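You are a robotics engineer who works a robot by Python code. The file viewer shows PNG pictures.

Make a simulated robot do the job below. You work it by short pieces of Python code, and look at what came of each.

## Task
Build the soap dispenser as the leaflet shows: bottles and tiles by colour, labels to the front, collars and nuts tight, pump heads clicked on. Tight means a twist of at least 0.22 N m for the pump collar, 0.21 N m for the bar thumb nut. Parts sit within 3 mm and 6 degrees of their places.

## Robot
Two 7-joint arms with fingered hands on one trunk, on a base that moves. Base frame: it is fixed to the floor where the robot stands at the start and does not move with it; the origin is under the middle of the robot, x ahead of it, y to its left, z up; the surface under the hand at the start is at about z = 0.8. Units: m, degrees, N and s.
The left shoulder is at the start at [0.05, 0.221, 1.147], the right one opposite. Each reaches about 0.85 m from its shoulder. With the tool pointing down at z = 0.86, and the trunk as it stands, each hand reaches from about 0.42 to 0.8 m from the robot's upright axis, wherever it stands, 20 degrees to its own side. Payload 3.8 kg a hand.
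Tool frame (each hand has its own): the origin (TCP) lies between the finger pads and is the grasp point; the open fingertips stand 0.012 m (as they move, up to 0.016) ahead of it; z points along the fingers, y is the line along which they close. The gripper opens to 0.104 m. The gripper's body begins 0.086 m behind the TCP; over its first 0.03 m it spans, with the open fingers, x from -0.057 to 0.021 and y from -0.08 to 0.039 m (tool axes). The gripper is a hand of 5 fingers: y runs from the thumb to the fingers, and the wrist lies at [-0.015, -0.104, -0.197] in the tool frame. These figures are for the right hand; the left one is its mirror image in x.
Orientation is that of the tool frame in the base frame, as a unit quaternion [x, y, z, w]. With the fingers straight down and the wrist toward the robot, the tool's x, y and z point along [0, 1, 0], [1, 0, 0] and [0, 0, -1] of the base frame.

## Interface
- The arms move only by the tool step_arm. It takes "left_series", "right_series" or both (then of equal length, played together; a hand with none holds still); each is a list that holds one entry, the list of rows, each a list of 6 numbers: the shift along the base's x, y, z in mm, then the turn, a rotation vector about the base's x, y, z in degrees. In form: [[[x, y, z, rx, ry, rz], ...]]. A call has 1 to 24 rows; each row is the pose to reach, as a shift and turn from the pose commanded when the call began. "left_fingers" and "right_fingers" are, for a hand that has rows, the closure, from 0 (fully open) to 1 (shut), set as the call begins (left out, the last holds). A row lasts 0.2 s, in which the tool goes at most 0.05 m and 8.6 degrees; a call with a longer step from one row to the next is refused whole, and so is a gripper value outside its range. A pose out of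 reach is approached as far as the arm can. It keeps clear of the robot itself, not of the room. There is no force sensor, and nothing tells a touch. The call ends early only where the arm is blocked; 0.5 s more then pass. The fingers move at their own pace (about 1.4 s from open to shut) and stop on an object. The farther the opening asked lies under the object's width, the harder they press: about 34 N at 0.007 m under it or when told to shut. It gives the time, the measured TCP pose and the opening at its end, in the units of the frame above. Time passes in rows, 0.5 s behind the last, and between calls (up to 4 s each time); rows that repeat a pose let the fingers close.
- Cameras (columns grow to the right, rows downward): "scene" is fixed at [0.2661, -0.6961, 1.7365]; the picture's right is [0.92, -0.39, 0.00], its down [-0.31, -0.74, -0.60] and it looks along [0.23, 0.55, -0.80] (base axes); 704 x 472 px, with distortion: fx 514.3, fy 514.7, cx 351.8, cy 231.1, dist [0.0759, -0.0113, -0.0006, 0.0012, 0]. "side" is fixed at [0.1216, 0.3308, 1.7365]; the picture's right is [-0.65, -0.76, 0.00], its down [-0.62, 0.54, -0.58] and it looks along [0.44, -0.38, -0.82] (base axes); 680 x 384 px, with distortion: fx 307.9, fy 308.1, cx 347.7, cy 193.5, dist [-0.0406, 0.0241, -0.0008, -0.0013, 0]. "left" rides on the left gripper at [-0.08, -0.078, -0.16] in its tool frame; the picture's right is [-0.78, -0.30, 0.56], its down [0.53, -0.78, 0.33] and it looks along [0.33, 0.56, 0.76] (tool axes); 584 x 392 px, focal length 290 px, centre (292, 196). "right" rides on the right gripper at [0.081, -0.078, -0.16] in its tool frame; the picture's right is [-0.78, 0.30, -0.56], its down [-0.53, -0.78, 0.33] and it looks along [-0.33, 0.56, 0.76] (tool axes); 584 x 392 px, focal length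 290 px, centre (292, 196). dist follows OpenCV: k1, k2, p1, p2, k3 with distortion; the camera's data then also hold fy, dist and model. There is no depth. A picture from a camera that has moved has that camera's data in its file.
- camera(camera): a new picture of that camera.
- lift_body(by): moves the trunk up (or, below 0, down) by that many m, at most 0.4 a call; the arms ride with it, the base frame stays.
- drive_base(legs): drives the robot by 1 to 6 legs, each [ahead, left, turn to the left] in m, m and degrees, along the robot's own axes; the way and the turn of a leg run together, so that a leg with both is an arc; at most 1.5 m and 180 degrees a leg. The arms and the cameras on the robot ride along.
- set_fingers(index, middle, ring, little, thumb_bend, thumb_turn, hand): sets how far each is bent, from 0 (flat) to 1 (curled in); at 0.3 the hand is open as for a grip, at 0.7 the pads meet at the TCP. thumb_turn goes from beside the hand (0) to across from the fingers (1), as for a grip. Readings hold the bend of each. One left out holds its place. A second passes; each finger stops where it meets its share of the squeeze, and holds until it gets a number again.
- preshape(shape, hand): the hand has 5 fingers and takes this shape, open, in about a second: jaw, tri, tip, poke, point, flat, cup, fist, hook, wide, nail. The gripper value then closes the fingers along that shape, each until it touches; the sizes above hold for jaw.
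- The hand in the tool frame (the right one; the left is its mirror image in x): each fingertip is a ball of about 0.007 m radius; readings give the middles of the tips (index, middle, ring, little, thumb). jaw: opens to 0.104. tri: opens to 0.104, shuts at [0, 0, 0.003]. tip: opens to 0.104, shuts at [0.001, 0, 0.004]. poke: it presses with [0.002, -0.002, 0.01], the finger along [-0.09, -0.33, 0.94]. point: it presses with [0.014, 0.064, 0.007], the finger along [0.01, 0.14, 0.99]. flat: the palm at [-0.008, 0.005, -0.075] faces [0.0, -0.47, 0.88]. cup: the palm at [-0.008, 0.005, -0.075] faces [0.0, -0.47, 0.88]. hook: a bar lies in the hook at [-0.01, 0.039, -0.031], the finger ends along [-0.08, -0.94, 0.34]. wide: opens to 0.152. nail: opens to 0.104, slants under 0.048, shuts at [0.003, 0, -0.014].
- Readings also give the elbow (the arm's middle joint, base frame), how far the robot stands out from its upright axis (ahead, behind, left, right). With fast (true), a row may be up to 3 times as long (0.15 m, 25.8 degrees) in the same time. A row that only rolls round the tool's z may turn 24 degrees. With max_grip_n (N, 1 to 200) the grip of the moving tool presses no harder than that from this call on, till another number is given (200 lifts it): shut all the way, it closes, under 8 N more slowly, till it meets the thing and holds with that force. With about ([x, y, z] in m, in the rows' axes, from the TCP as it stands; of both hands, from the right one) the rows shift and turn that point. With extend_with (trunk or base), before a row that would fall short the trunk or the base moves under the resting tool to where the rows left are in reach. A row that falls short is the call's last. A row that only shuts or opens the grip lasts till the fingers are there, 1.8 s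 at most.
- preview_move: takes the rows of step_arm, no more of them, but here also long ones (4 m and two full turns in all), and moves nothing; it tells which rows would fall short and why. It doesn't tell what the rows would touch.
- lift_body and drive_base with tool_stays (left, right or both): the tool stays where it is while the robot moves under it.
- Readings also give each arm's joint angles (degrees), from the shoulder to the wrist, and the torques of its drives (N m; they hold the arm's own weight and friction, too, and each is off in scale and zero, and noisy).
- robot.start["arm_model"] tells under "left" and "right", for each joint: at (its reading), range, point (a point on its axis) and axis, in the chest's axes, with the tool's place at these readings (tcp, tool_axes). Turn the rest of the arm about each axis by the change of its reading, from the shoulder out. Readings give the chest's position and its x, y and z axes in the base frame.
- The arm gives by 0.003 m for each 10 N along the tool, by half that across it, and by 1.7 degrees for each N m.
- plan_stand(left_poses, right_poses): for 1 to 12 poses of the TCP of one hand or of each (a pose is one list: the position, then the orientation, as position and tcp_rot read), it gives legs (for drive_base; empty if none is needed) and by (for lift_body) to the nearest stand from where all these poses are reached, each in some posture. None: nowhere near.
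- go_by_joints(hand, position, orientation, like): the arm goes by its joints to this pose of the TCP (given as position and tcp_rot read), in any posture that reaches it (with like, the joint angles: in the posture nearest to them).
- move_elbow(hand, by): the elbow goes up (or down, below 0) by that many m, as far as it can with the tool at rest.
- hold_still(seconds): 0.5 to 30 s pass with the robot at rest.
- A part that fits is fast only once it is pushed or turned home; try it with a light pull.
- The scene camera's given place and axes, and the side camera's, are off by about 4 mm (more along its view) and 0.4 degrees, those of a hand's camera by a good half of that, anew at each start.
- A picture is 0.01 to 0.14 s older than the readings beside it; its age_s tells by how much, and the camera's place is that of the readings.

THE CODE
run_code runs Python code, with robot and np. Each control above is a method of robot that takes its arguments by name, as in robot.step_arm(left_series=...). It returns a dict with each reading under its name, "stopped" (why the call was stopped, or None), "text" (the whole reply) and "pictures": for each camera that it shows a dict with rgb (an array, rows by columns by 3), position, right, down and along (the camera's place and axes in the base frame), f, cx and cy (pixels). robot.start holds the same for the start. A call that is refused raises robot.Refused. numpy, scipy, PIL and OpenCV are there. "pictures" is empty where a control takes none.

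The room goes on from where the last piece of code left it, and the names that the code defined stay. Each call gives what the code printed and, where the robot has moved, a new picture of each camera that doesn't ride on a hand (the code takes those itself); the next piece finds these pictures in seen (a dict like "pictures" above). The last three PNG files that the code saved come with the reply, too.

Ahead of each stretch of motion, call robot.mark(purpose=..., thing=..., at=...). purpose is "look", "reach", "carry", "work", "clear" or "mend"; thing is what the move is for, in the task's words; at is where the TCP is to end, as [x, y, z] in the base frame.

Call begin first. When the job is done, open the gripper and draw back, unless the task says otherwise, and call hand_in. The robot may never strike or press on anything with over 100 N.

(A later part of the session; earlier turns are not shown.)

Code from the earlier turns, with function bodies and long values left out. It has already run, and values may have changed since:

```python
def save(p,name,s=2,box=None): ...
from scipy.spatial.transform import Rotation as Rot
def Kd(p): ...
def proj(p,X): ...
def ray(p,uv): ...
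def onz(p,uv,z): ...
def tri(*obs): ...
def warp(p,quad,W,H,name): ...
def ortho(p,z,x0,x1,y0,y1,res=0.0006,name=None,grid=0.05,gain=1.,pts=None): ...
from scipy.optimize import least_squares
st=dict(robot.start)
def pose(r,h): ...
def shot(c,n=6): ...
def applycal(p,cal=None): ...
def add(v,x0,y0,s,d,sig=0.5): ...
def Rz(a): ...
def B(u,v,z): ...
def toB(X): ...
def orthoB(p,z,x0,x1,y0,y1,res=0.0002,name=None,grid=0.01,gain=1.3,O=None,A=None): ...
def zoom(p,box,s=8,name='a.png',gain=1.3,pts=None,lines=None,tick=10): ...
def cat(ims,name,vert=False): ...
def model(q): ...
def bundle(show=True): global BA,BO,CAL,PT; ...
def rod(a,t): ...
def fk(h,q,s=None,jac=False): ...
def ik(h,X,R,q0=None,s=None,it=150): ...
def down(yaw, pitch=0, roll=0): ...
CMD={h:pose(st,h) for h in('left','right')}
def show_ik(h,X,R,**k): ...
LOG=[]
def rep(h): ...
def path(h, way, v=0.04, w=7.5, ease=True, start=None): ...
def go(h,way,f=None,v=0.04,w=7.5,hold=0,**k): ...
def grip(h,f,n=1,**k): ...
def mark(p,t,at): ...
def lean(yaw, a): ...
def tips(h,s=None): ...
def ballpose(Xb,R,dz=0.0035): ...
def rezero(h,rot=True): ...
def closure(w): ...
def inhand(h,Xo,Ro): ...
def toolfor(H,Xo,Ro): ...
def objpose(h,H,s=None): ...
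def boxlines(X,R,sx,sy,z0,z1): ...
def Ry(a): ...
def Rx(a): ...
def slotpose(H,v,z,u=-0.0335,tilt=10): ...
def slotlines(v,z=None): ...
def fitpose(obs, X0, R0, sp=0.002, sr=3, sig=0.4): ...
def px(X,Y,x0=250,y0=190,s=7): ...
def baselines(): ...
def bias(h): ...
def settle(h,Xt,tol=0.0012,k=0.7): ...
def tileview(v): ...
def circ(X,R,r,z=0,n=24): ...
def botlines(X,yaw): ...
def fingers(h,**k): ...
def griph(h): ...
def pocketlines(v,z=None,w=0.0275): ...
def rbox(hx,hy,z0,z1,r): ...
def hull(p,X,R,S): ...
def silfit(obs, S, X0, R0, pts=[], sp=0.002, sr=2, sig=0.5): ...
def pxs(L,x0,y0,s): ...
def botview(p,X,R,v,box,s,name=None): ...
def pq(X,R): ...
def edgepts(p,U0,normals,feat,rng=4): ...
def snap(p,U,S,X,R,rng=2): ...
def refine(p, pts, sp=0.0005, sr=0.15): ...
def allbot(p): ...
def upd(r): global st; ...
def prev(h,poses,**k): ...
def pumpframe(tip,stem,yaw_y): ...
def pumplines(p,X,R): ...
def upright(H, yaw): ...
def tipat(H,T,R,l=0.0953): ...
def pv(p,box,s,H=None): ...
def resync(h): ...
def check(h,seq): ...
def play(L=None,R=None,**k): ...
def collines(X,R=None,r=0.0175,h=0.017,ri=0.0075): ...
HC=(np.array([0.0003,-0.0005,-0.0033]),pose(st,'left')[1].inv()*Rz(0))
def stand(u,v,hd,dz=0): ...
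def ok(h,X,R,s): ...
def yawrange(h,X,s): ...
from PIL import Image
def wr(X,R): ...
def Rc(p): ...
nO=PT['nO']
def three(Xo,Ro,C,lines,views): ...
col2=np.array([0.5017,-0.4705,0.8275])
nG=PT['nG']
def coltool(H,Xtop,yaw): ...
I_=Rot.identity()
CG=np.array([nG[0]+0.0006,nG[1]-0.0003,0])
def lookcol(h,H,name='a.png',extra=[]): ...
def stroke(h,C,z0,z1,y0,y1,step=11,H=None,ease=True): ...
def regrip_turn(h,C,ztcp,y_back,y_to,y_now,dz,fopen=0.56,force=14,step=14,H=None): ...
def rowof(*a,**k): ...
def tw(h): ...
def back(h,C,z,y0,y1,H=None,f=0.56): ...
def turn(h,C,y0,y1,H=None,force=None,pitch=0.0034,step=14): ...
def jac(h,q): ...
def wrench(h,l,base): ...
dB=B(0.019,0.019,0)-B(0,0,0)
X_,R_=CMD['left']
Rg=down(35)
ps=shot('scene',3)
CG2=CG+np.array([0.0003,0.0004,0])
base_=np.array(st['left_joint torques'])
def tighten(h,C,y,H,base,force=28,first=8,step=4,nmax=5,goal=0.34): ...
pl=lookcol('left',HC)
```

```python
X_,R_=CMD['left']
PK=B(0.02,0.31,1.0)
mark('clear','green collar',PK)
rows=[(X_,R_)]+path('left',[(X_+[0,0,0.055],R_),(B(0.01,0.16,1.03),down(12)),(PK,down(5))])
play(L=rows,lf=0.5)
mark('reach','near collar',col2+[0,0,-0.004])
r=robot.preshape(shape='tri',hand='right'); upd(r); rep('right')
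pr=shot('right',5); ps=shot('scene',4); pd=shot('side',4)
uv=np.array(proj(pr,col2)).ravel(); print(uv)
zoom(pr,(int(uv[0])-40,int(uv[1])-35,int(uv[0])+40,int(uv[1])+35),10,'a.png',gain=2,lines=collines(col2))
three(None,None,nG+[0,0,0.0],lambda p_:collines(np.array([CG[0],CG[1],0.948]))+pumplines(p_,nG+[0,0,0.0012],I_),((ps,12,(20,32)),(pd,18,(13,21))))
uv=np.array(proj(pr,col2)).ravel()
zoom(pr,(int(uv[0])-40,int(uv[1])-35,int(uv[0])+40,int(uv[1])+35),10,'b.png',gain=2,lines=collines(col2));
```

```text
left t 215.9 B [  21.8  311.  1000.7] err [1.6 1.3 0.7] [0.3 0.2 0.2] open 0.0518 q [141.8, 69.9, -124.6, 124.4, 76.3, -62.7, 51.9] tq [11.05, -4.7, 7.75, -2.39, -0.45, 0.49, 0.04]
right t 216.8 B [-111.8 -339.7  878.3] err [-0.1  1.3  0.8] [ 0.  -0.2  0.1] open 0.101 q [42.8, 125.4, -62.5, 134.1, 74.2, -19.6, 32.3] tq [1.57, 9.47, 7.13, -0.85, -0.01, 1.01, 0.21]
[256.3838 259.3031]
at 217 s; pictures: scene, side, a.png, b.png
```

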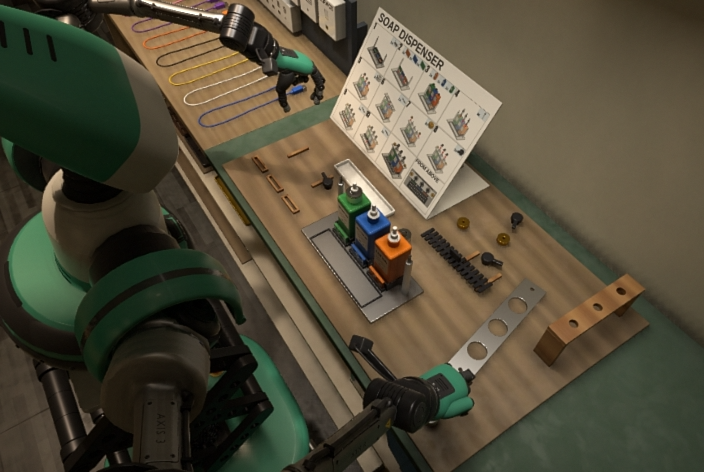

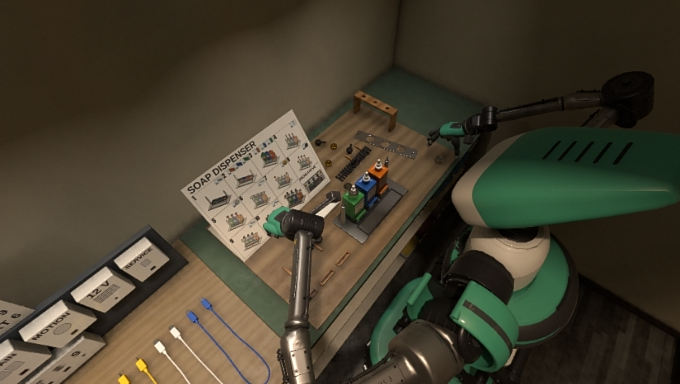

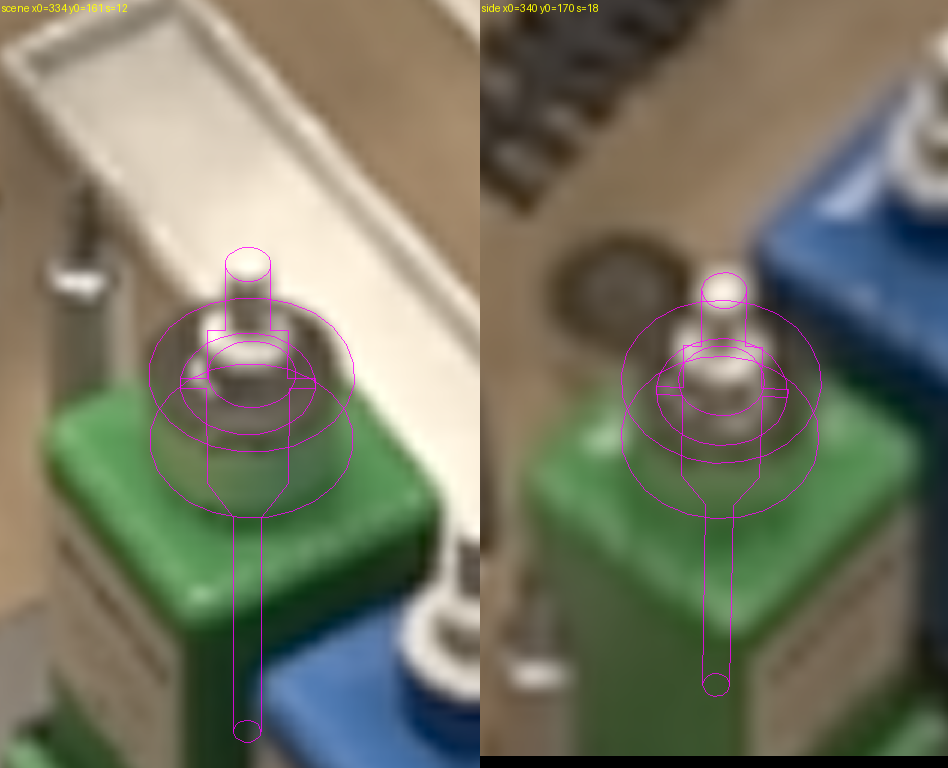

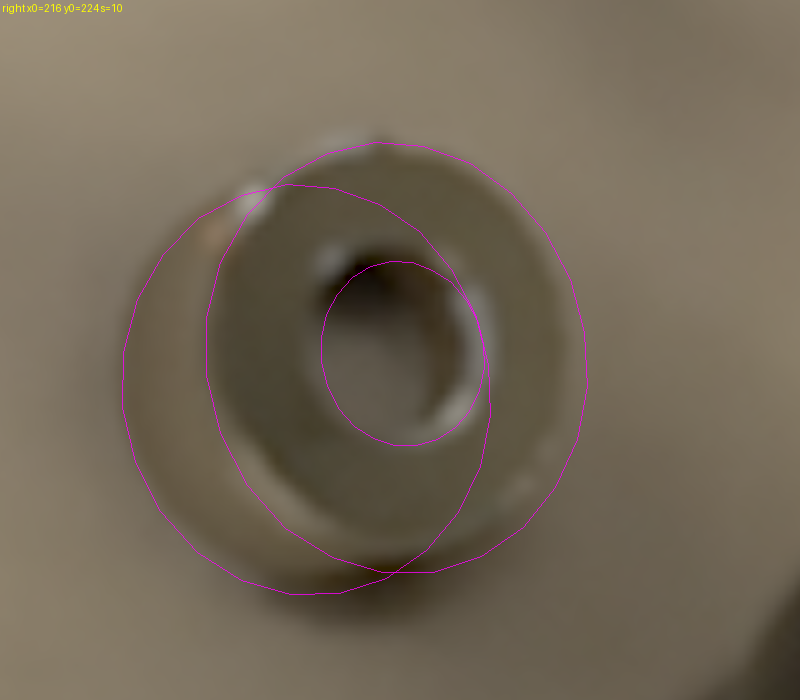

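```python
c2=onz(pr,px(393,344,216,224,10),0.8275); print(c2)
c2=(c2*0.7+col2*0.3)
Rg=down(12)
go('right',[(np.array([c2[0],c2[1]-0.0005,0.8243]),Rg)],f=0.45,v=0.016)
grip('right',1.0,max_grip_n=14)
print(st['right_fingertips'])
pr=shot('right',4)
Xc_=onz(pr,[292.5,253.5],0.8275)
HR=inhand('right',np.array([c2[0],c2[1],0.8275]),Rot.identity()); print(HR[0])
pr=lookcol('right',HR)
q_=st['right_joint angles']
for y_ in range(145,-125,-15):
    o_=ik('right',np.array([nO[0],nO[1],0.948]),down(y_),q0=[100,15,-100,70,110,-100,-100] if y_==145 else q_); q_=o_[0]
    print(y_,np.round(q_),np.round(o_[3],2),round(o_[1],4))
```

```text
[ 0.5017 -0.4693  0.8275]
right t 220.8 B [-110.7 -339.8  825. ] err [1.  1.1 0.7] [ 0.  -0.2  0.1] open 0.0548 q [46.6, 116.9, -72.5, 130.8, 54.4, -19.9, 44.5] tq [2.2, 10.02, 7.28, 0.99, -0.05, 0.74, 0.28]
right t 222.5 B [-110.9 -339.9  825.2] err [0.8 1.  0.9] [ 0.  -0.2  0.1] open 0.0254 q [46.6, 116.9, -72.5, 130.9, 54.4, -19.9, 44.5] tq [1.89, 9.39, 7.3, 0.75, -0.01, 0.86, 0.21]
[[0.0091, 0.0194, 0.0042], [-0.008, 0.0193, 0.0038], [-0.0247, -0.0066, -0.0569], [-0.0355, -0.0085, -0.0641], [-0.0002, -0.021, 0.0034]]
[-0.0003 -0.0009 -0.0023]
collar top [-111.8 -340.2  827.5]
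145 [ 97.  44. -85.  84. 125. -95. -91.] [ 0.43 -0.46  1.13] 0.0
130 [ 92.  49. -79.  90. 122. -88. -78.] [ 0.41 -0.49  1.11] 0.0
115 [ 88.  54. -74.  97. 117. -81. -63.] [ 0.4  -0.51  1.1 ] 0.0
100 [ 84.  58. -70. 104. 111. -73. -48.] [ 0.38 -0.53  1.1 ] 0.0
85 [ 83.  63. -69. 110. 103. -66. -31.] [ 0.37 -0.54  1.1 ] 0.0
70 [ 82.  66. -69. 117.  93. -62. -11.] [ 0.36 -0.55  1.1 ] 0.0
55 [ 83.  67. -70. 122.  81. -61.  11.] [ 0.35 -0.56  1.1 ] 0.0
40 [ 84.  67. -71. 127.  69. -65.  33.] [ 0.35 -0.56  1.1 ] 0.0
25 [ 86.  64. -74. 129.  60. -73.  52.] [ 0.36 -0.55  1.11] 0.0
10 [ 91.  60. -79. 130.  55. -83.  71.] [ 0.38 -0.53  1.11] 0.0
-5 [102.  55. -90. 129.  55. -90.  89.] [ 0.4  -0.51  1.14] 0.0
-20 [ 114.   48. -103.  126.   62.  -94.  108.] [ 0.41 -0.48  1.18] 0.0
-35 [ 122.   40. -111.  121.   71.  -97.  123.] [ 0.42 -0.45  1.22] 0.0
-50 [ 126.   33. -116.  115.   81.  -98.  137.] [ 0.43 -0.42  1.24] 0.0
-65 [ 129.   27. -121.  108.   92.  -99.  147.] [ 0.43 -0.39  1.26] 0.0
-80 [ 131.   22. -125.  102.  103. -100.  157.] [ 0.43 -0.37  1.27] 0.0
-95 [ 133.   17. -129.   95.  114.  -99.  165.] [ 0.42 -0.35  1.28] 0.0
-110 [ 134.   13. -135.   88.  125.  -99.  172.] [ 0.42 -0.33  1.28] 0.0
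at 222 s; pictures: scene, side, a.png
```

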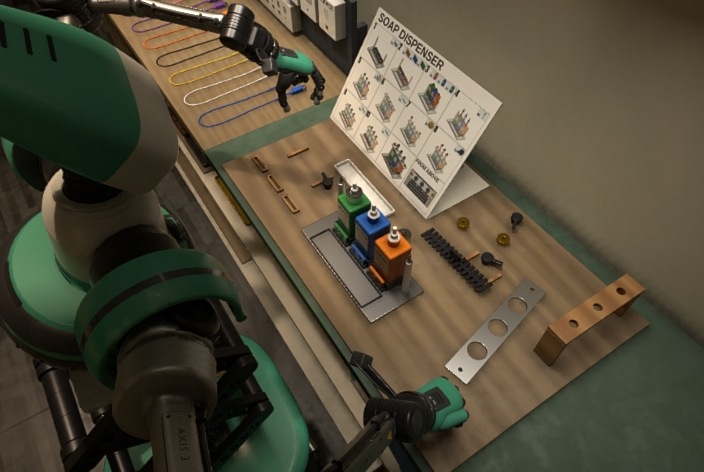

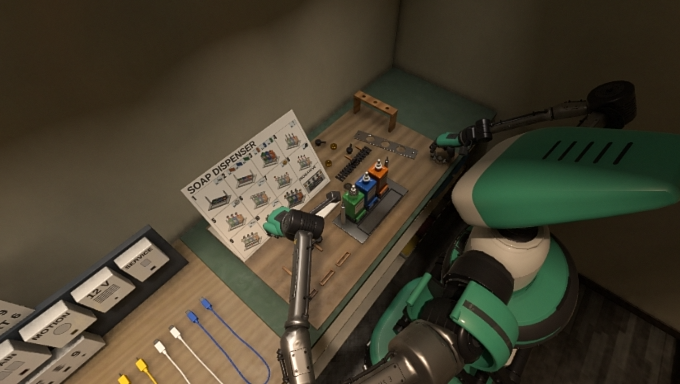

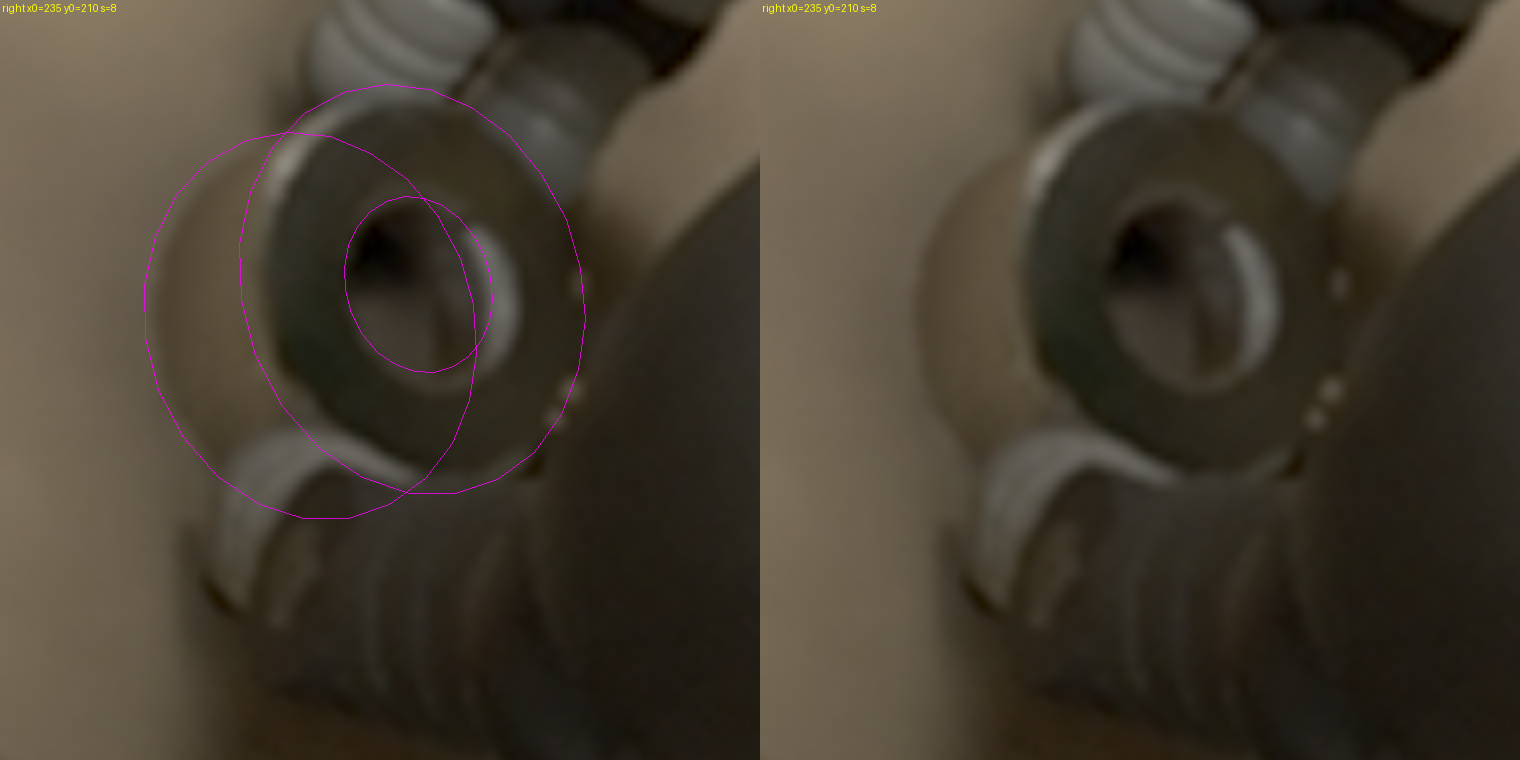

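```python
HR=(np.array([0.0,0.0,-0.0030]),HR[1])
X_,R_=CMD['right']
CO=np.array([nO[0],nO[1],0])
TR=coltool(HR,CO+[0,0,1.003],160)
way=[(X_+[0,0,0.04],down(16)),(B(-0.07,-0.27,0.96),down(60)),(B(-0.015,-0.15,1.025),down(120)),(TR[0]+[0,0,0.015],down(155)),TR]
PR=path('right',way,w=8.4)
mark('carry','collar onto the orange bottle',TR[0]-[0,0,0.046])
play(R=PR)
pr=shot('right',5); ps=shot('scene',4); pd=shot('side',4)
Xo,Ro=objpose('right',HR); print((Xo-nO)*1000)
three(Xo,Ro,Xo+[0,0,-0.03],lambda p_:collines(Xo)+pumplines(p_,nO+[0,0,0.0012],I_),((ps,10,(24,38)),(pd,14,(18,27)),(pr,6,(52,64))))
```

```text
right t 227.0 B [  2.4 -67.2 999.1] err [ 1.6  1.1 -0.9] [ 0.1  0.1 -0.2] open 0.0256 q [96.6, 37.1, -76.2, 78.2, 123.1, -110.7, -98.0] tq [11.17, 1.45, 9.26, 2.11, 0.52, 0.09, 0.26]
[ 1.5818  1.14   57.3681]
at 227 s; pictures: scene, side, a.png
```

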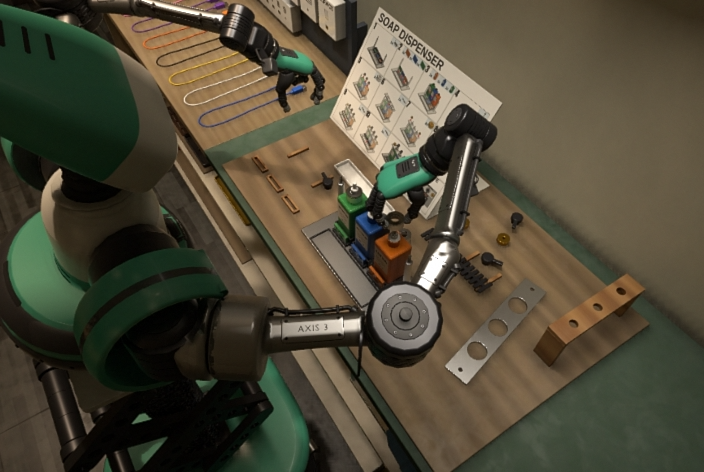

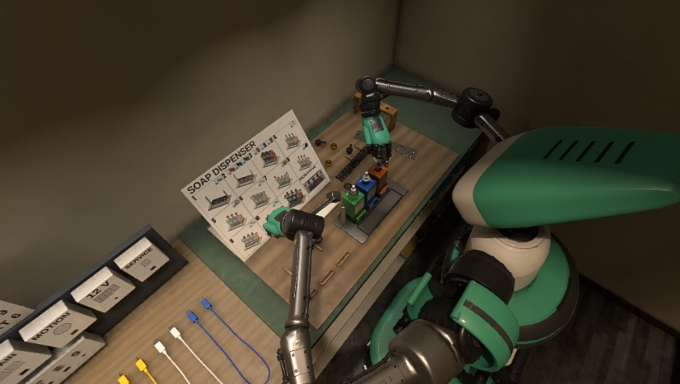

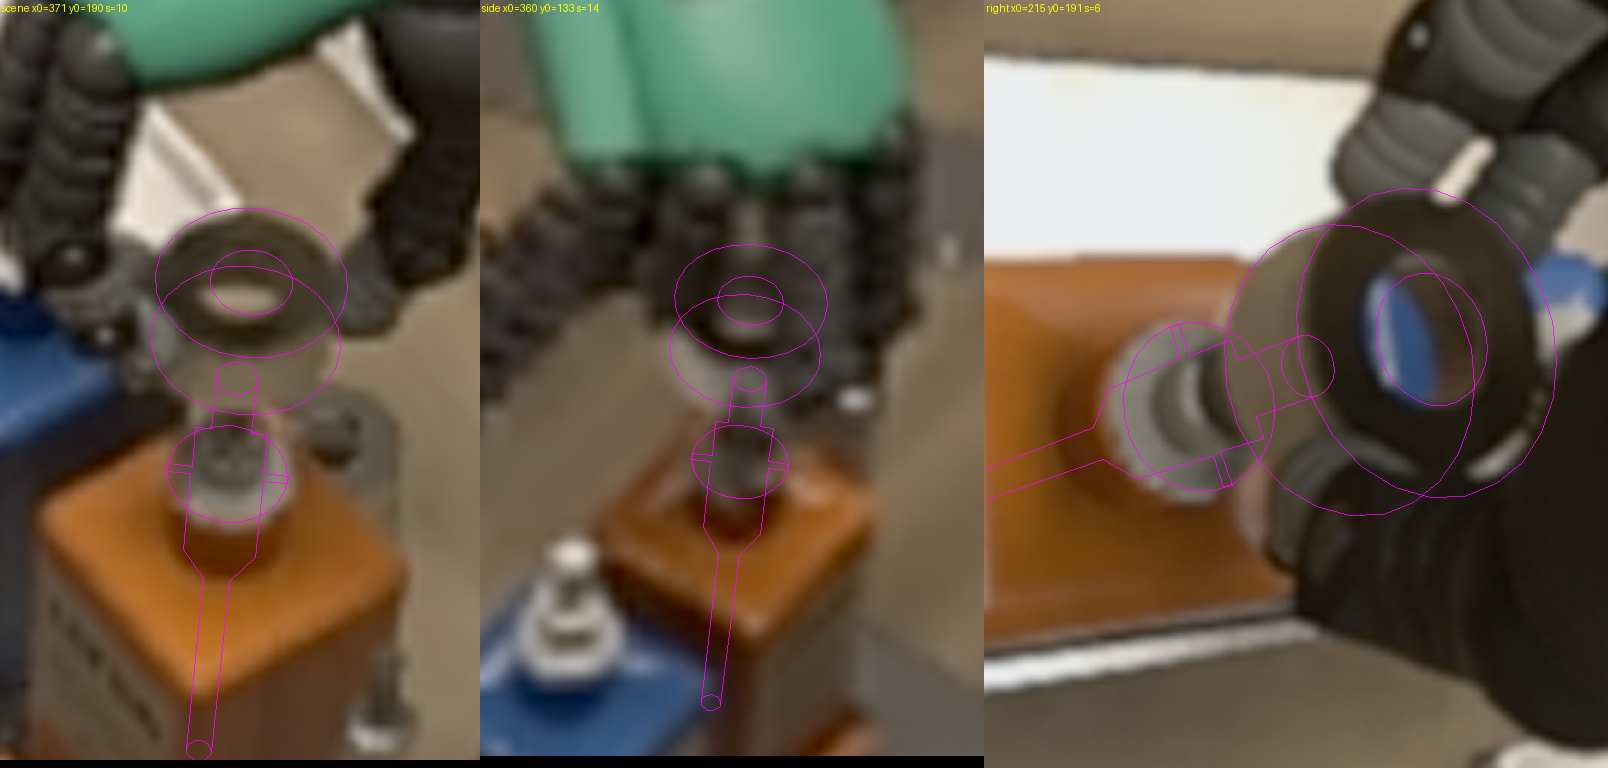

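```python
CO=np.array([nO[0]-0.0001,nO[1]-0.0004,0])
go('right',[coltool(HR,CO+[0,0,0.972],160),coltool(HR,CO+[0,0,0.9562],160)],v=0.008)
pr=lookcol('right',HR)
```

```text
right t 229.0 B [ -0.2 -70.7 954.7] err [-0.3 -2.5  1.5] [ 0.2 -0.  -0.4] open 0.026 q [91.9, 38.5, -76.7, 79.9, 119.7, -107.4, -100.6] tq [8.73, 0.43, 6.27, 1.91, 0.22, 0.32, 0.07]
collar top [ -0.2 -70.7 957.7]
at 229 s; pictures: scene, side, a.png
```

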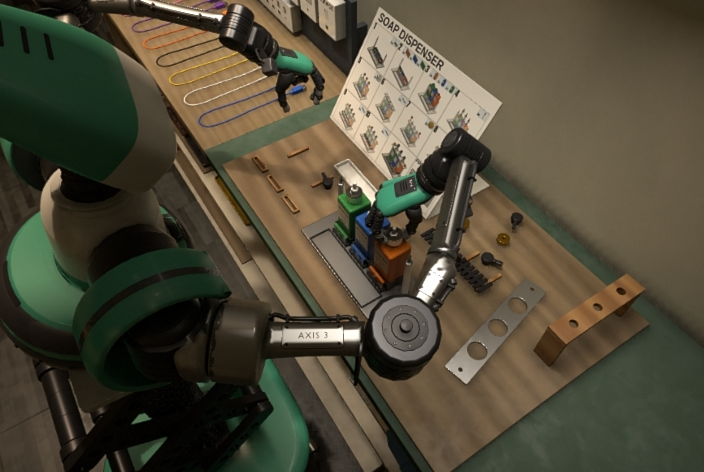

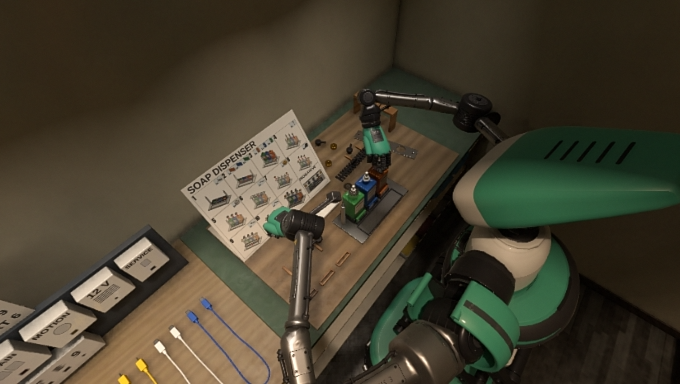

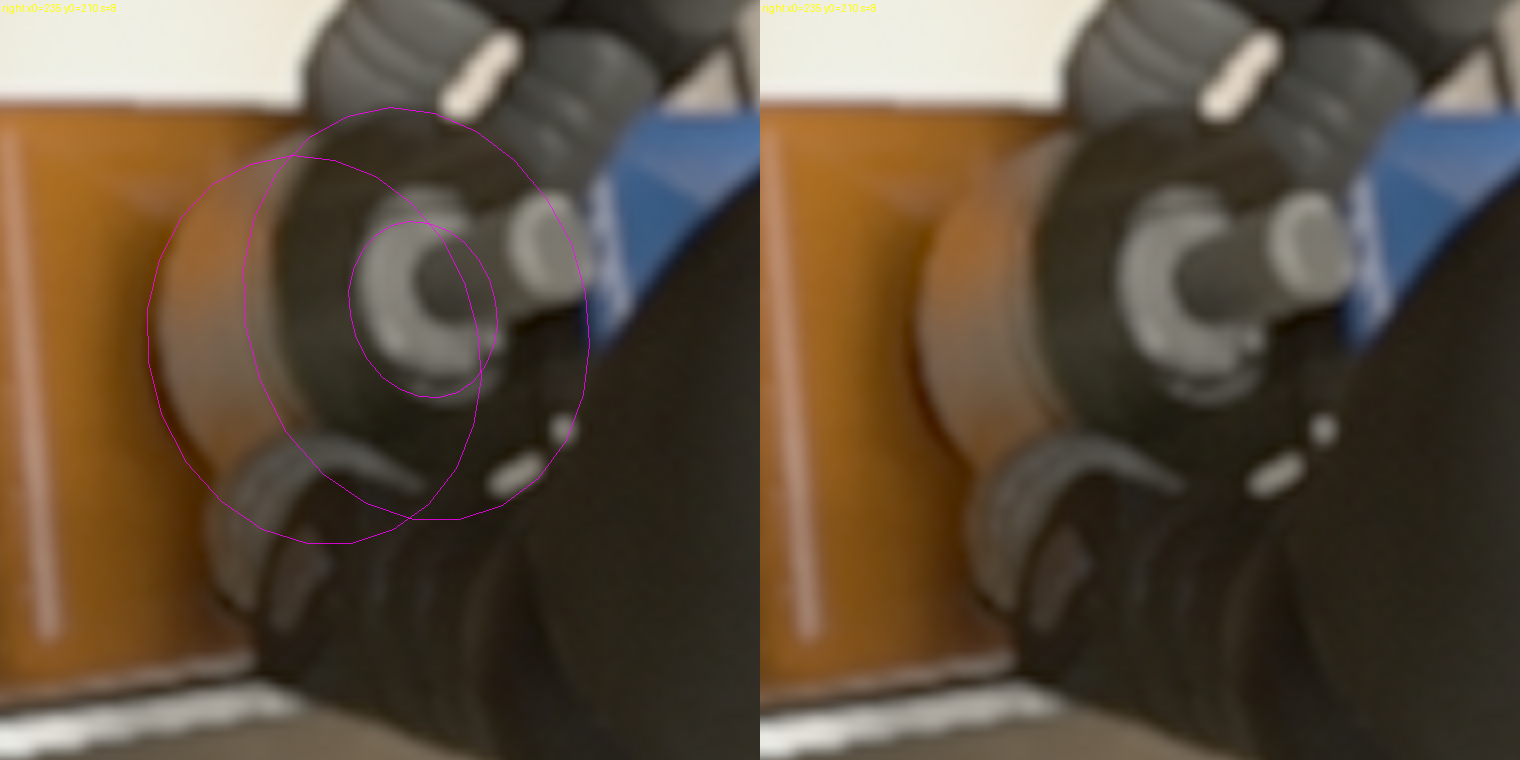

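```python
mark('work','screw the collar on the orange bottle',CMD['right'][0]-[0,0,0.01])
CO=np.array([nO[0]+0.0001,nO[1]-0.0002,0])
t_=turn('right',CO,160,-90,HR)
print(st["right joints allow a turn about the tool's z of"])
pr=lookcol('right',HR)
```

```text
right t 233.3 B [  0.7 -69.  953.4] err [ 0.1 -0.8  2.6] [-0.1 -0.1 -0. ] open 0.0242 q [118.4, 25.8, -111.2, 96.6, 97.6, -112.4, 165.2] tq [7.78, -0.1, 6.19, -0.47, 0.52, 0.32, -0.06]
   yaw -90 (-0.0, [0.52, 0.32, -0.06], 0.0242)
[10.0, -330.0]
collar top [  0.7 -69.  956.4]
at 233 s; pictures: scene, side, a.png
```

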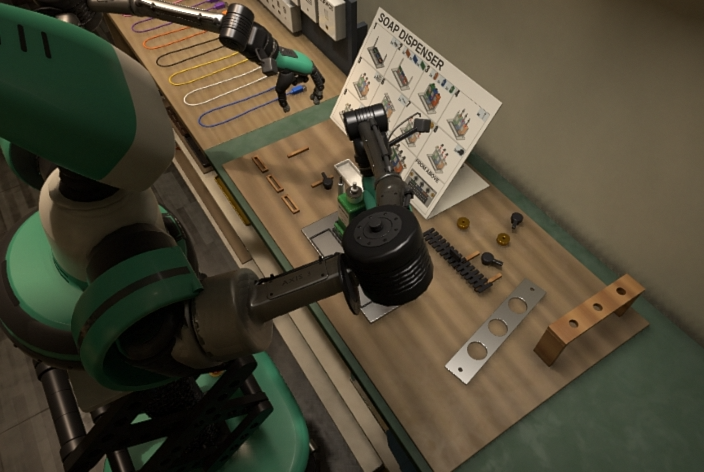

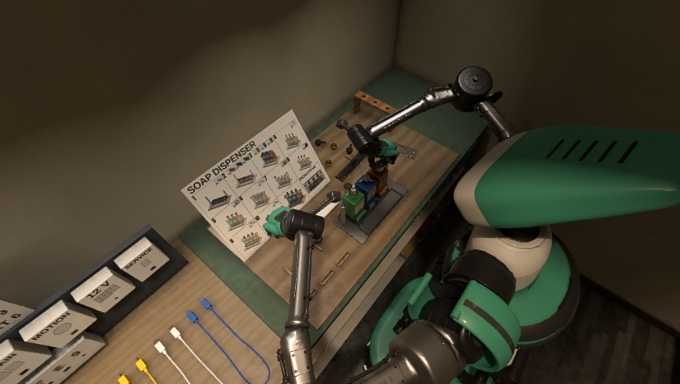

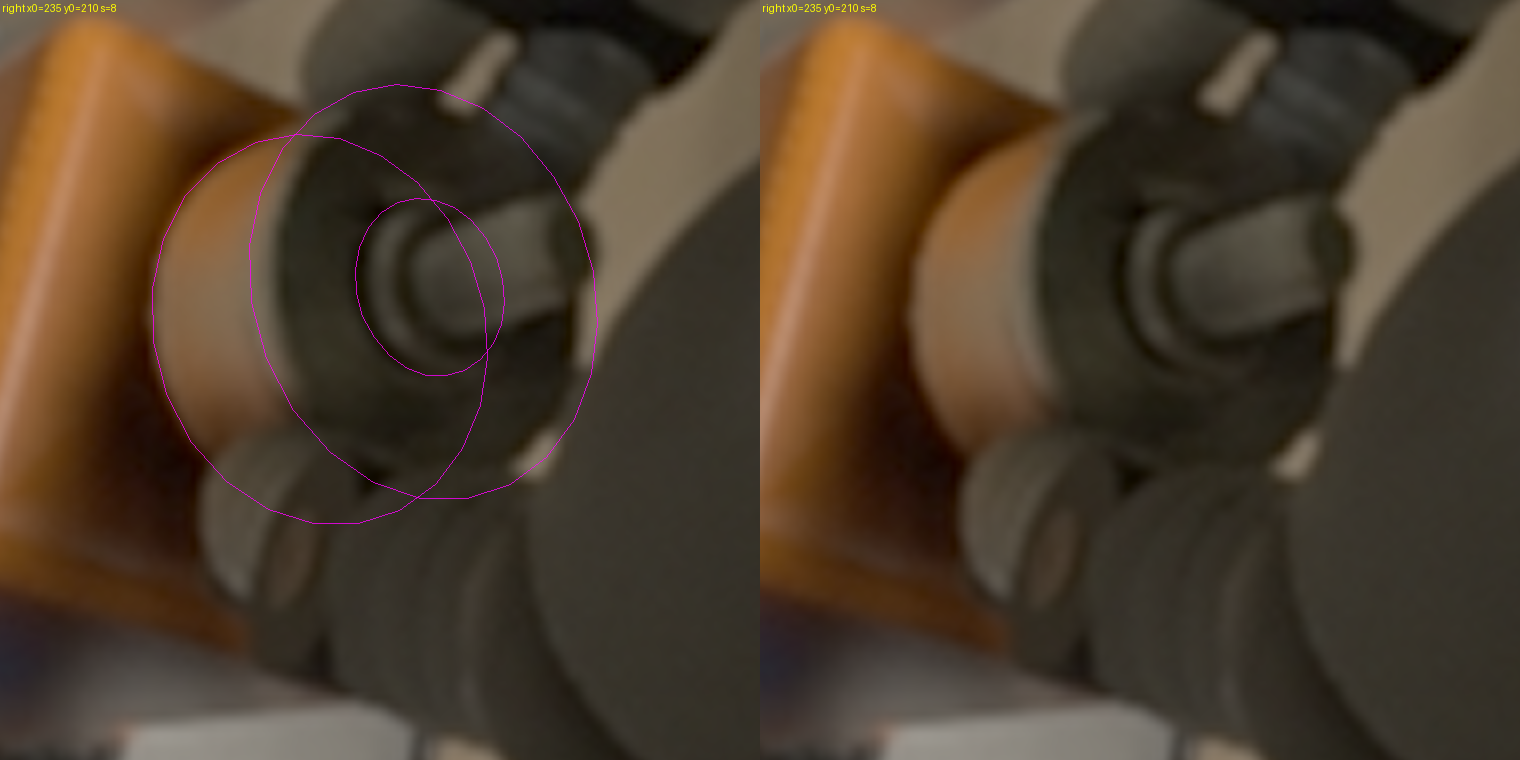

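```python
back('right',CO,0.9518,-90,160,HR)
t_=turn('right',CO,160,-85,HR,force=14)
p1=shot('right',3)
back('right',CO,0.9492,-85,160,HR)
t_=turn('right',CO,160,-85,HR,force=14)
p2=shot('right',3)
cat([zoom(p_,(235,210,330,305),8,'a.png',gain=2.0) for p_ in (p1,p2)],'a.png')
```

```text
right t 238.2 B [  0.4 -67.7 951.5] err [-0.4  0.4 -0.3] [0.6 0.3 0.3] open 0.046 q [108.5, 38.1, -102.4, 79.2, 134.0, -97.7, -108.9] tq [11.63, -0.07, 8.65, -0.31, 0.52, -0.02, 0.27]
right t 243.4 B [  0.5 -67.4 949.1] err [-0.4  0.7 -0.4] [ 0.   0.  -0.3] open 0.0269 q [126.8, 23.5, -120.1, 99.3, 101.6, -104.6, 161.1] tq [9.83, 0.67, 7.59, -2.65, 0.02, -0.73, 0.27]
   yaw -85 (-0.3, [0.02, -0.73, 0.27], 0.0269)
right t 248.4 B [ -0.4 -67.7 949.6] err [-1.2  0.3  0.4] [0.  0.2 0. ] open 0.0455 q [108.9, 37.8, -103.3, 79.5, 134.1, -97.1, -108.7] tq [11.24, 0.86, 9.22, -0.82, 0.62, -0.19, 0.2]
right t 253.5 B [  1.5 -68.5 947.2] err [ 0.8 -0.2  0.3] [ 0.  -0.1 -0.1] open 0.0263 q [126.5, 23.2, -120.3, 99.3, 101.3, -104.4, 161.3] tq [9.91, 0.44, 7.88, -3.12, -0.15, -0.27, 0.28]
   yaw -85 (-0.07, [-0.15, -0.27, 0.28], 0.0263)
at 254 s; pictures: scene, side, a.png
```

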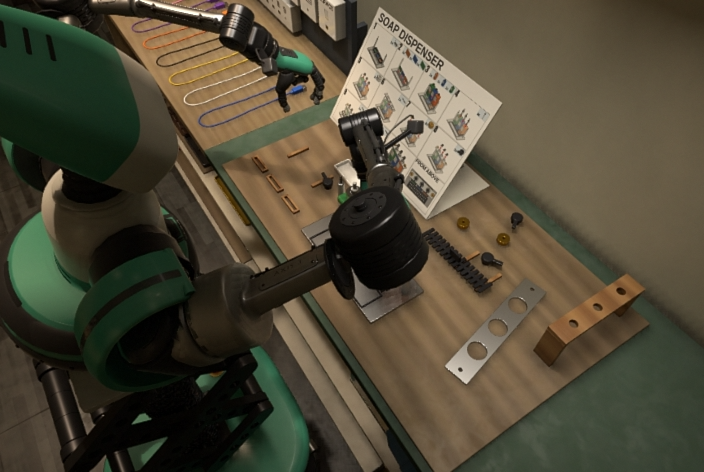

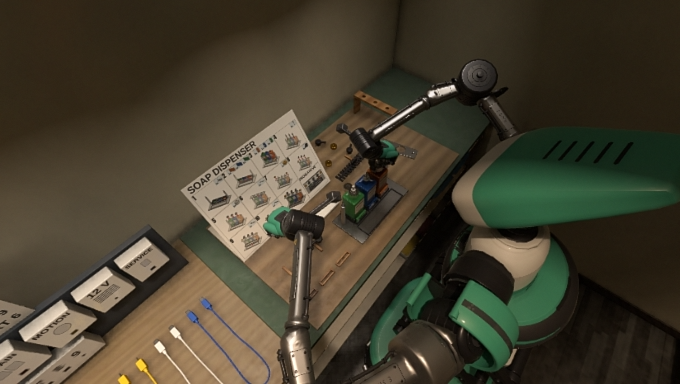

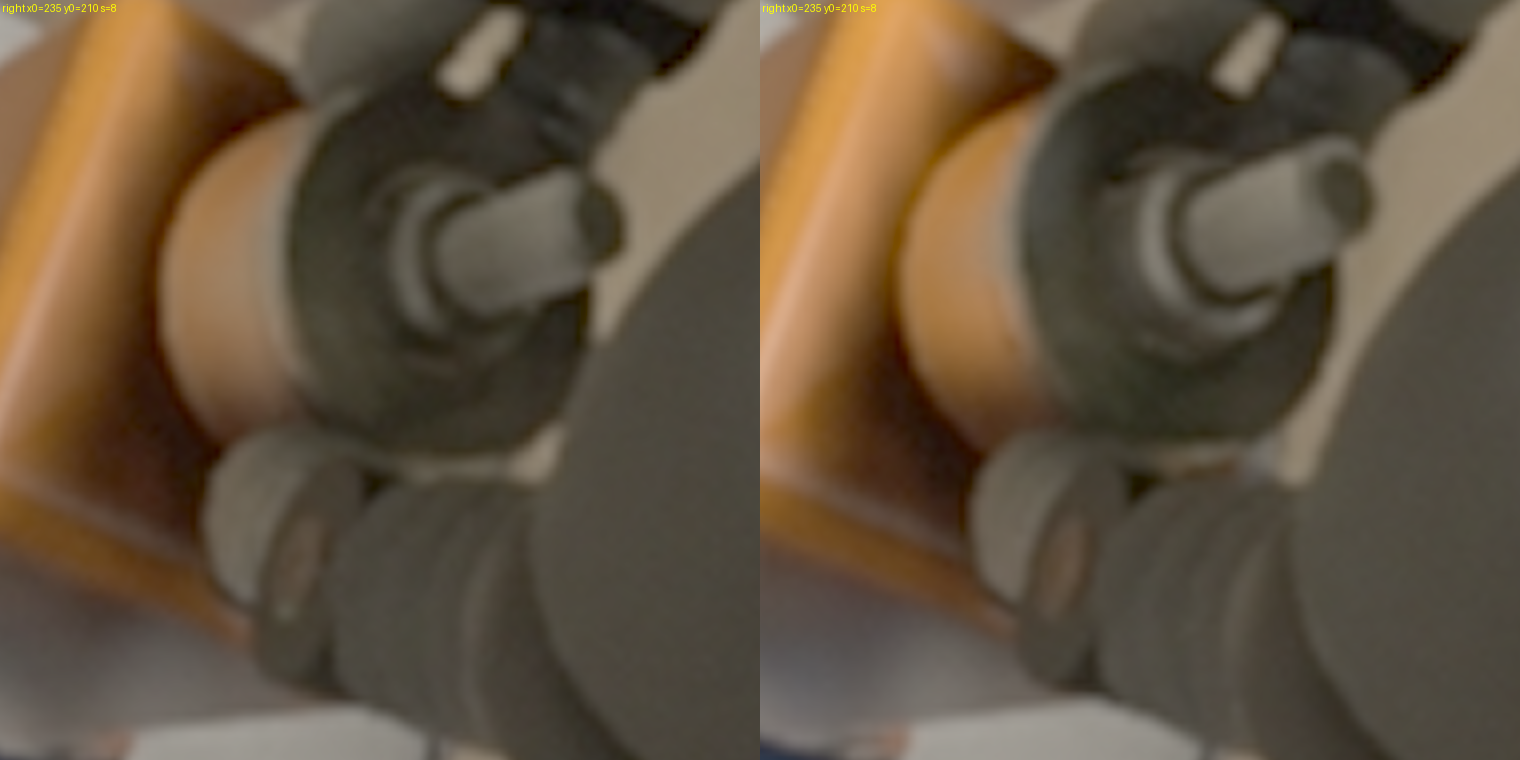

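```python
def frames(h,l):
    A=robot.start['arm_model'][h]; Cx=np.array(l['chest axes']).T; Cp=np.array(l['chest position'])
    q=np.array(l[h+'_joint angles'])-np.array(A['at'])
    Rk=Cx.copy(); tk=Cp.copy(); ax=[];pt=[];Rs=[]
    for i in range(7):
        a=Rk@np.array(A['axis'][i]); a/=np.linalg.norm(a); p=Rk@np.array(A['point'][i])+tk
        M=Rot.from_rotvec(a*np.radians(q[i])).as_matrix()
        Rk=M@Rk; tk=M@(tk-p)+p
        ax.append(a);pt.append(p);Rs.append(Rk.copy())
    return np.array(ax),np.array(pt),Rs,Rk@np.array(A['tcp'])+tk
G_=np.array([0,0,9.81])
def Yreg(h,l):
    ax,pt,Rs,_=frames(h,l); Y=np.zeros((7,28))
    for i in range(7):
        w=np.cross(G_,ax[i])
        for j in range(i,7):
            Y[i,4*j]=w@(pt[j]-pt[i]); Y[i,4*j+1:4*j+4]=w@Rs[j]
    return Y
GM={}
def fitgrav(h):
    Ls=[l for l in LOG if h+'_joint torques' in l]
    seen_={}
    for l in Ls: seen_.setdefault(tuple(np.round(np.array(l[h+'_joint angles'])/3)),[]).append(l)
    Ys=np.array([Yreg(h,v[0]) for v in seen_.values()]); Ts=np.array([np.median([l[h+'_joint torques'] for l in v],0) for v in seen_.values()])
    s0=np.array([0.6,0.6,0.5,0.4,0.1,0.1,0.05])
    def res(x):
        th=x[:28]; sc=1+x[28:35]; off=x[35:]
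        return np.r_[(((Ys@th)*sc+off-Ts)/s0).ravel(), th/np.tile([3,0.3,0.3,0.3],7), x[28:35]/0.05, off/(s0*3)]
    s=least_squares(res,np.zeros(42),loss='soft_l1'); x=s.x; GM[h]=x
    r_=(Ys@x[:28])*(1+x[28:35])+x[35:]-Ts
    print(h,len(Ts),'mad sd',np.round(1.48*np.median(np.abs(r_),0),3),'scale',np.round(1+x[28:35],2),'off',np.round(x[35:],2),'hand',np.round(x[24:28],3))
    return 1.48*np.median(np.abs(r_),0)
SD={h:fitgrav(h) for h in ('left','right')}
def ext(h,l=None,sm=0.15):
    l=l or st; x=GM[h]; ax,pt,Rs,tcp=frames(h,l)
    d=(np.array(l[h+'_joint torques'])-x[35:])/(1+x[28:35])-Yreg(h,l)@x[:28]
    J=np.array([np.r_[np.cross(a,tcp-p),a] for a,p in zip(ax,pt)]); s=np.maximum(SD[h],0.04)
    A=np.vstack([J/s[:,None],np.diag([1/10,1/10,1/20,1/sm,1/sm,1/1.0])]); b=np.r_[d/s,np.zeros(6)]
    w=np.linalg.lstsq(A,b,rcond=None)[0]; return np.round(w,2),np.round(np.sqrt(np.diag(np.linalg.inv(A.T@A))),2)
for l_ in LOG:
    if 139<l_['t']<213: print(l_['t'],*ext('left',l_))
for l_ in LOG[-8:]: print(l_['t'],*ext('right',l_))
```

```text
left 82 mad sd [0.528 0.462 0.239 0.345 0.09  0.097 0.042] scale [1.03 0.91 1.02 0.98 1.02 1.   1.  ] off [ 0.48 -0.18 -0.34 -0.3   0.02  0.04  0.05] hand [ 0.93   0.027 -0.002 -0.019]
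right 41 mad sd [0.207 0.487 0.194 0.267 0.053 0.083 0.037] scale [0.76 0.99 1.02 1.13 0.97 1.   1.01] off [-1.81  0.81  0.55  1.02  0.    0.28  0.21] hand [ 1.22   0.029  0.001 -0.017]
140.0 [-0.13  0.33  0.17 -0.05 -0.05  0.01] [0.71 0.66 0.67 0.13 0.13 0.09]
141.5 [-1.36  0.9  -7.72 -0.03  0.02  0.02] [0.71 0.65 0.67 0.13 0.13 0.09]
144.3 [ 0.23  0.64 -5.15 -0.05 -0.02 -0.07] [0.87 0.81 0.81 0.13 0.13 0.09]
146.4 [ 0.02 -1.01 -6.66 -0.01  0.06 -0.07] [0.79 0.61 0.6  0.12 0.14 0.09]
151.1 [-0.02 -0.14  0.12  0.02 -0.02  0.01] [0.7  0.65 0.67 0.13 0.13 0.09]
154.4 [-0.71 -0.93 -0.74  0.16 -0.14  0.13] [0.87 0.8  0.81 0.13 0.13 0.09]
156.7 [-0.95 -0.33 -3.43 -0.11 -0.03  0.11] [0.8  0.61 0.61 0.12 0.14 0.09]
161.0 [ 0.31  0.55 -0.54  0.02  0.02 -0.15] [0.7  0.65 0.67 0.13 0.13 0.09]
163.6 [ 0.67  0.39  0.88 -0.07 -0.    0.01] [0.79 0.72 0.77 0.13 0.13 0.09]
165.5 [ 0.32 -0.19  0.38 -0.09 -0.06  0.05] [0.79 0.76 0.69 0.13 0.14 0.1 ]
167.2 [ 0.24  0.42  1.72 -0.05  0.05 -0.04] [0.79 0.61 0.61 0.12 0.14 0.09]
171.7 [ 0.55  0.09  0.05 -0.01  0.1  -0.03] [0.7  0.65 0.68 0.13 0.13 0.09]
174.3 [-0.38  0.58  2.27 -0.05  0.02  0.03] [0.75 0.68 0.73 0.13 0.13 0.09]
175.9 [-0.26  0.74  1.03 -0.03  0.06 -0.11] [0.86 0.79 0.83 0.13 0.13 0.09]
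177.1 [ 0.18 -0.78 -0.21  0.01  0.05 -0.  ] [0.82 0.79 0.74 0.13 0.14 0.1 ]
178.2 [ 0.32  0.26  1.2   0.01  0.03 -0.03] [0.75 0.67 0.6  0.12 0.14 0.09]
179.5 [ 0.05  0.77  0.83 -0.02 -0.04 -0.01] [0.79 0.61 0.61 0.12 0.14 0.09]
184.0 [ 0.16  1.65 -1.22 -0.13  0.1  -0.02] [0.7  0.65 0.67 0.13 0.13 0.09]
186.5 [ 0.23 -0.13 -0.61 -0.06  0.09  0.04] [0.72 0.67 0.7  0.13 0.13 0.09]
187.8 [-0.04 -0.62 -0.06  0.1   0.03  0.03] [0.8  0.72 0.77 0.13 0.13 0.09]
189.1 [ 0.96 -0.81 -0.72  0.    0.04  0.04] [0.88 0.81 0.83 0.13 0.13 0.09]
190.3 [-0.54  0.54  0.58 -0.09  0.04 -0.02] [0.8  0.76 0.7  0.13 0.14 0.1 ]
191.5 [ 0.31 -0.12  1.08  0.01  0.09 -0.09] [0.75 0.67 0.6  0.12 0.14 0.09]
192.8 [-0.16  0.1   1.46  0.02 -0.02  0.02] [0.79 0.61 0.61 0.12 0.14 0.09]
197.3 [-0.39  1.03 -0.43  0.01  0.01  0.  ] [0.7  0.65 0.68 0.13 0.13 0.09]
199.4 [ 0.56  0.05  0.35 -0.16  0.02 -0.31] [0.71 0.66 0.7  0.13 0.13 0.09]
200.6 [ 1.09 -1.04 -1.38 -0.1   0.04 -0.32] [0.73 0.67 0.71 0.13 0.13 0.09]
201.9 [ 3.43 -4.07 -3.74  0.04 -0.05 -0.37] [0.76 0.69 0.74 0.13 0.13 0.09]
202.7 [-2.44 -2.36 -3.79 -0.13  0.01 -0.05] [0.77 0.7  0.75 0.13 0.13 0.09]
205.0 [-0.08 -0.04  0.13  0.01 -0.04  0.06] [0.79 0.69 0.74 0.13 0.13 0.09]
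205.9 [0.14 0.33 0.88 0.04 0.14 0.1 ] [0.77 0.69 0.7  0.13 0.13 0.09]
207.6 [-0.19  0.28  0.67  0.04  0.07  0.04] [0.73 0.68 0.69 0.13 0.13 0.09]
208.6 [-0.13  0.38  0.64 -0.02  0.01 -0.01] [0.74 0.68 0.73 0.13 0.13 0.09]
210.6 [-1.07 -0.78 -0.42 -0.05  0.05 -0.13] [0.76 0.69 0.74 0.13 0.13 0.09]
211.3 [-0.41 -0.44 -1.36 -0.04 -0.02 -0.24] [0.76 0.69 0.75 0.13 0.13 0.09]
212.2 [-1.43 -1.69 -0.05  0.01 -0.06 -0.26] [0.77 0.7  0.75 0.13 0.13 0.09]
222.5 [-0.51 -0.09  1.34 -0.01 -0.    0.  ] [1.17 0.62 1.25 0.12 0.14 0.09]
227.0 [-0.28 -0.41  0.31  0.06 -0.07 -0.08] [0.74 0.62 0.37 0.12 0.13 0.08]
229.0 [-0.66  0.93 -7.48  0.04  0.12  0.08] [0.72 0.62 0.36 0.11 0.13 0.08]
233.3 [-1.25  0.71 -7.39  0.05  0.05  0.15] [0.6  0.68 0.4  0.13 0.11 0.08]
238.2 [ 0.24  0.09  0.79 -0.09 -0.08 -0.02] [0.7  0.61 0.36 0.11 0.13 0.08]
243.4 [-0.84  0.09  0.75 -0.04 -0.01 -0.09] [0.59 0.66 0.41 0.13 0.11 0.08]
248.4 [ 0.34 -0.65  1.05  0.07  0.05  0.01] [0.7  0.61 0.36 0.11 0.13 0.08]
253.5 [ 0.7   1.62  0.15 -0.01  0.05 -0.11] [0.59 0.66 0.41 0.13 0.11 0.08]
at 254 s; pictures: none, as the robot has not moved
```

```python
def Tq(h):
    w=ext(h)[0]; lag=tw(h)[0]/1.7
    T=0.5*lag-0.5*w[5]
    ft=np.array(st[h+'_fingertips'])*1000
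    print('   T %.2f (lag %.2f, tq %.2f)'%(T,lag,-w[5]),'F',w[:3],'thumb',ft[4][:2],'idx',ft[0][:2],'mid',ft[1][:2]); return T
back('right',CO,0.9468,-85,160,HR)
turn('right',CO,160,-85,HR,force=14); T_=Tq('right')
p1=shot('right',3)
if T_<0.14:
    back('right',CO,0.9448,-85,160,HR)
    turn('right',CO,160,70,HR,force=14); T_=Tq('right'); y_=70
p2=shot('right',3)
cat([zoom(p_,(235,210,330,305),8,'a.png',gain=2.0) for p_ in (p1,p2)],'a.png')
```

```text
right t 258.5 B [ -0.  -67.7 946.6] err [-0.8  0.3 -0.2] [ 0.2 -0.1  0.2] open 0.0459 q [109.9, 38.1, -104.1, 80.1, 134.7, -96.5, -109.0] tq [11.54, -0.13, 8.6, -0.73, 0.51, -0.04, 0.26]
right t 263.6 B [ -0.8 -69.1 946.7] err [-1.3 -1.2  2.2] [ 0.1  0.1 -0.2] open 0.0255 q [126.5, 23.5, -120.4, 99.5, 101.5, -104.1, 161.4] tq [10.66, 1.26, 7.41, -2.6, -0.16, -0.86, 0.32]
   yaw -85 (-0.19, [-0.16, -0.86, 0.32], 0.0255)
   T -0.03 (lag -0.11, tq 0.06) F [-0.53 -1.02  2.3 ] thumb [  1.3 -22.2] idx [ 9.3 20.5] mid [-8.8 17.7]
right t 268.5 B [  0.2 -68.5 944.2] err [-0.5 -0.4 -0.6] [0.4 0.2 0. ] open 0.0467 q [108.6, 38.0, -103.7, 79.5, 134.1, -96.5, -109.3] tq [11.72, 0.18, 9.26, -0.16, 0.51, -0.12, 0.28]
right t 271.3 B [  0.2 -68.8 943.7] err [-0.4 -0.7 -0.2] [0.4 0.1 0.3] open 0.0252 q [124.5, 64.5, -117.9, 116.7, 106.9, -44.8, -15.0] tq [7.72, -2.27, 9.36, -0.18, 0.27, 0.79, 0.24]
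   yaw 70 (0.3, [0.27, 0.79, 0.24], 0.0252)
   T 0.10 (lag 0.18, tq 0.02) F [-1.39 -1.03  1.1 ] thumb [ -1.  -21.4] idx [ 7.9 19.8] mid [-9.5 19.9]
at 271 s; pictures: scene, side, a.png
```

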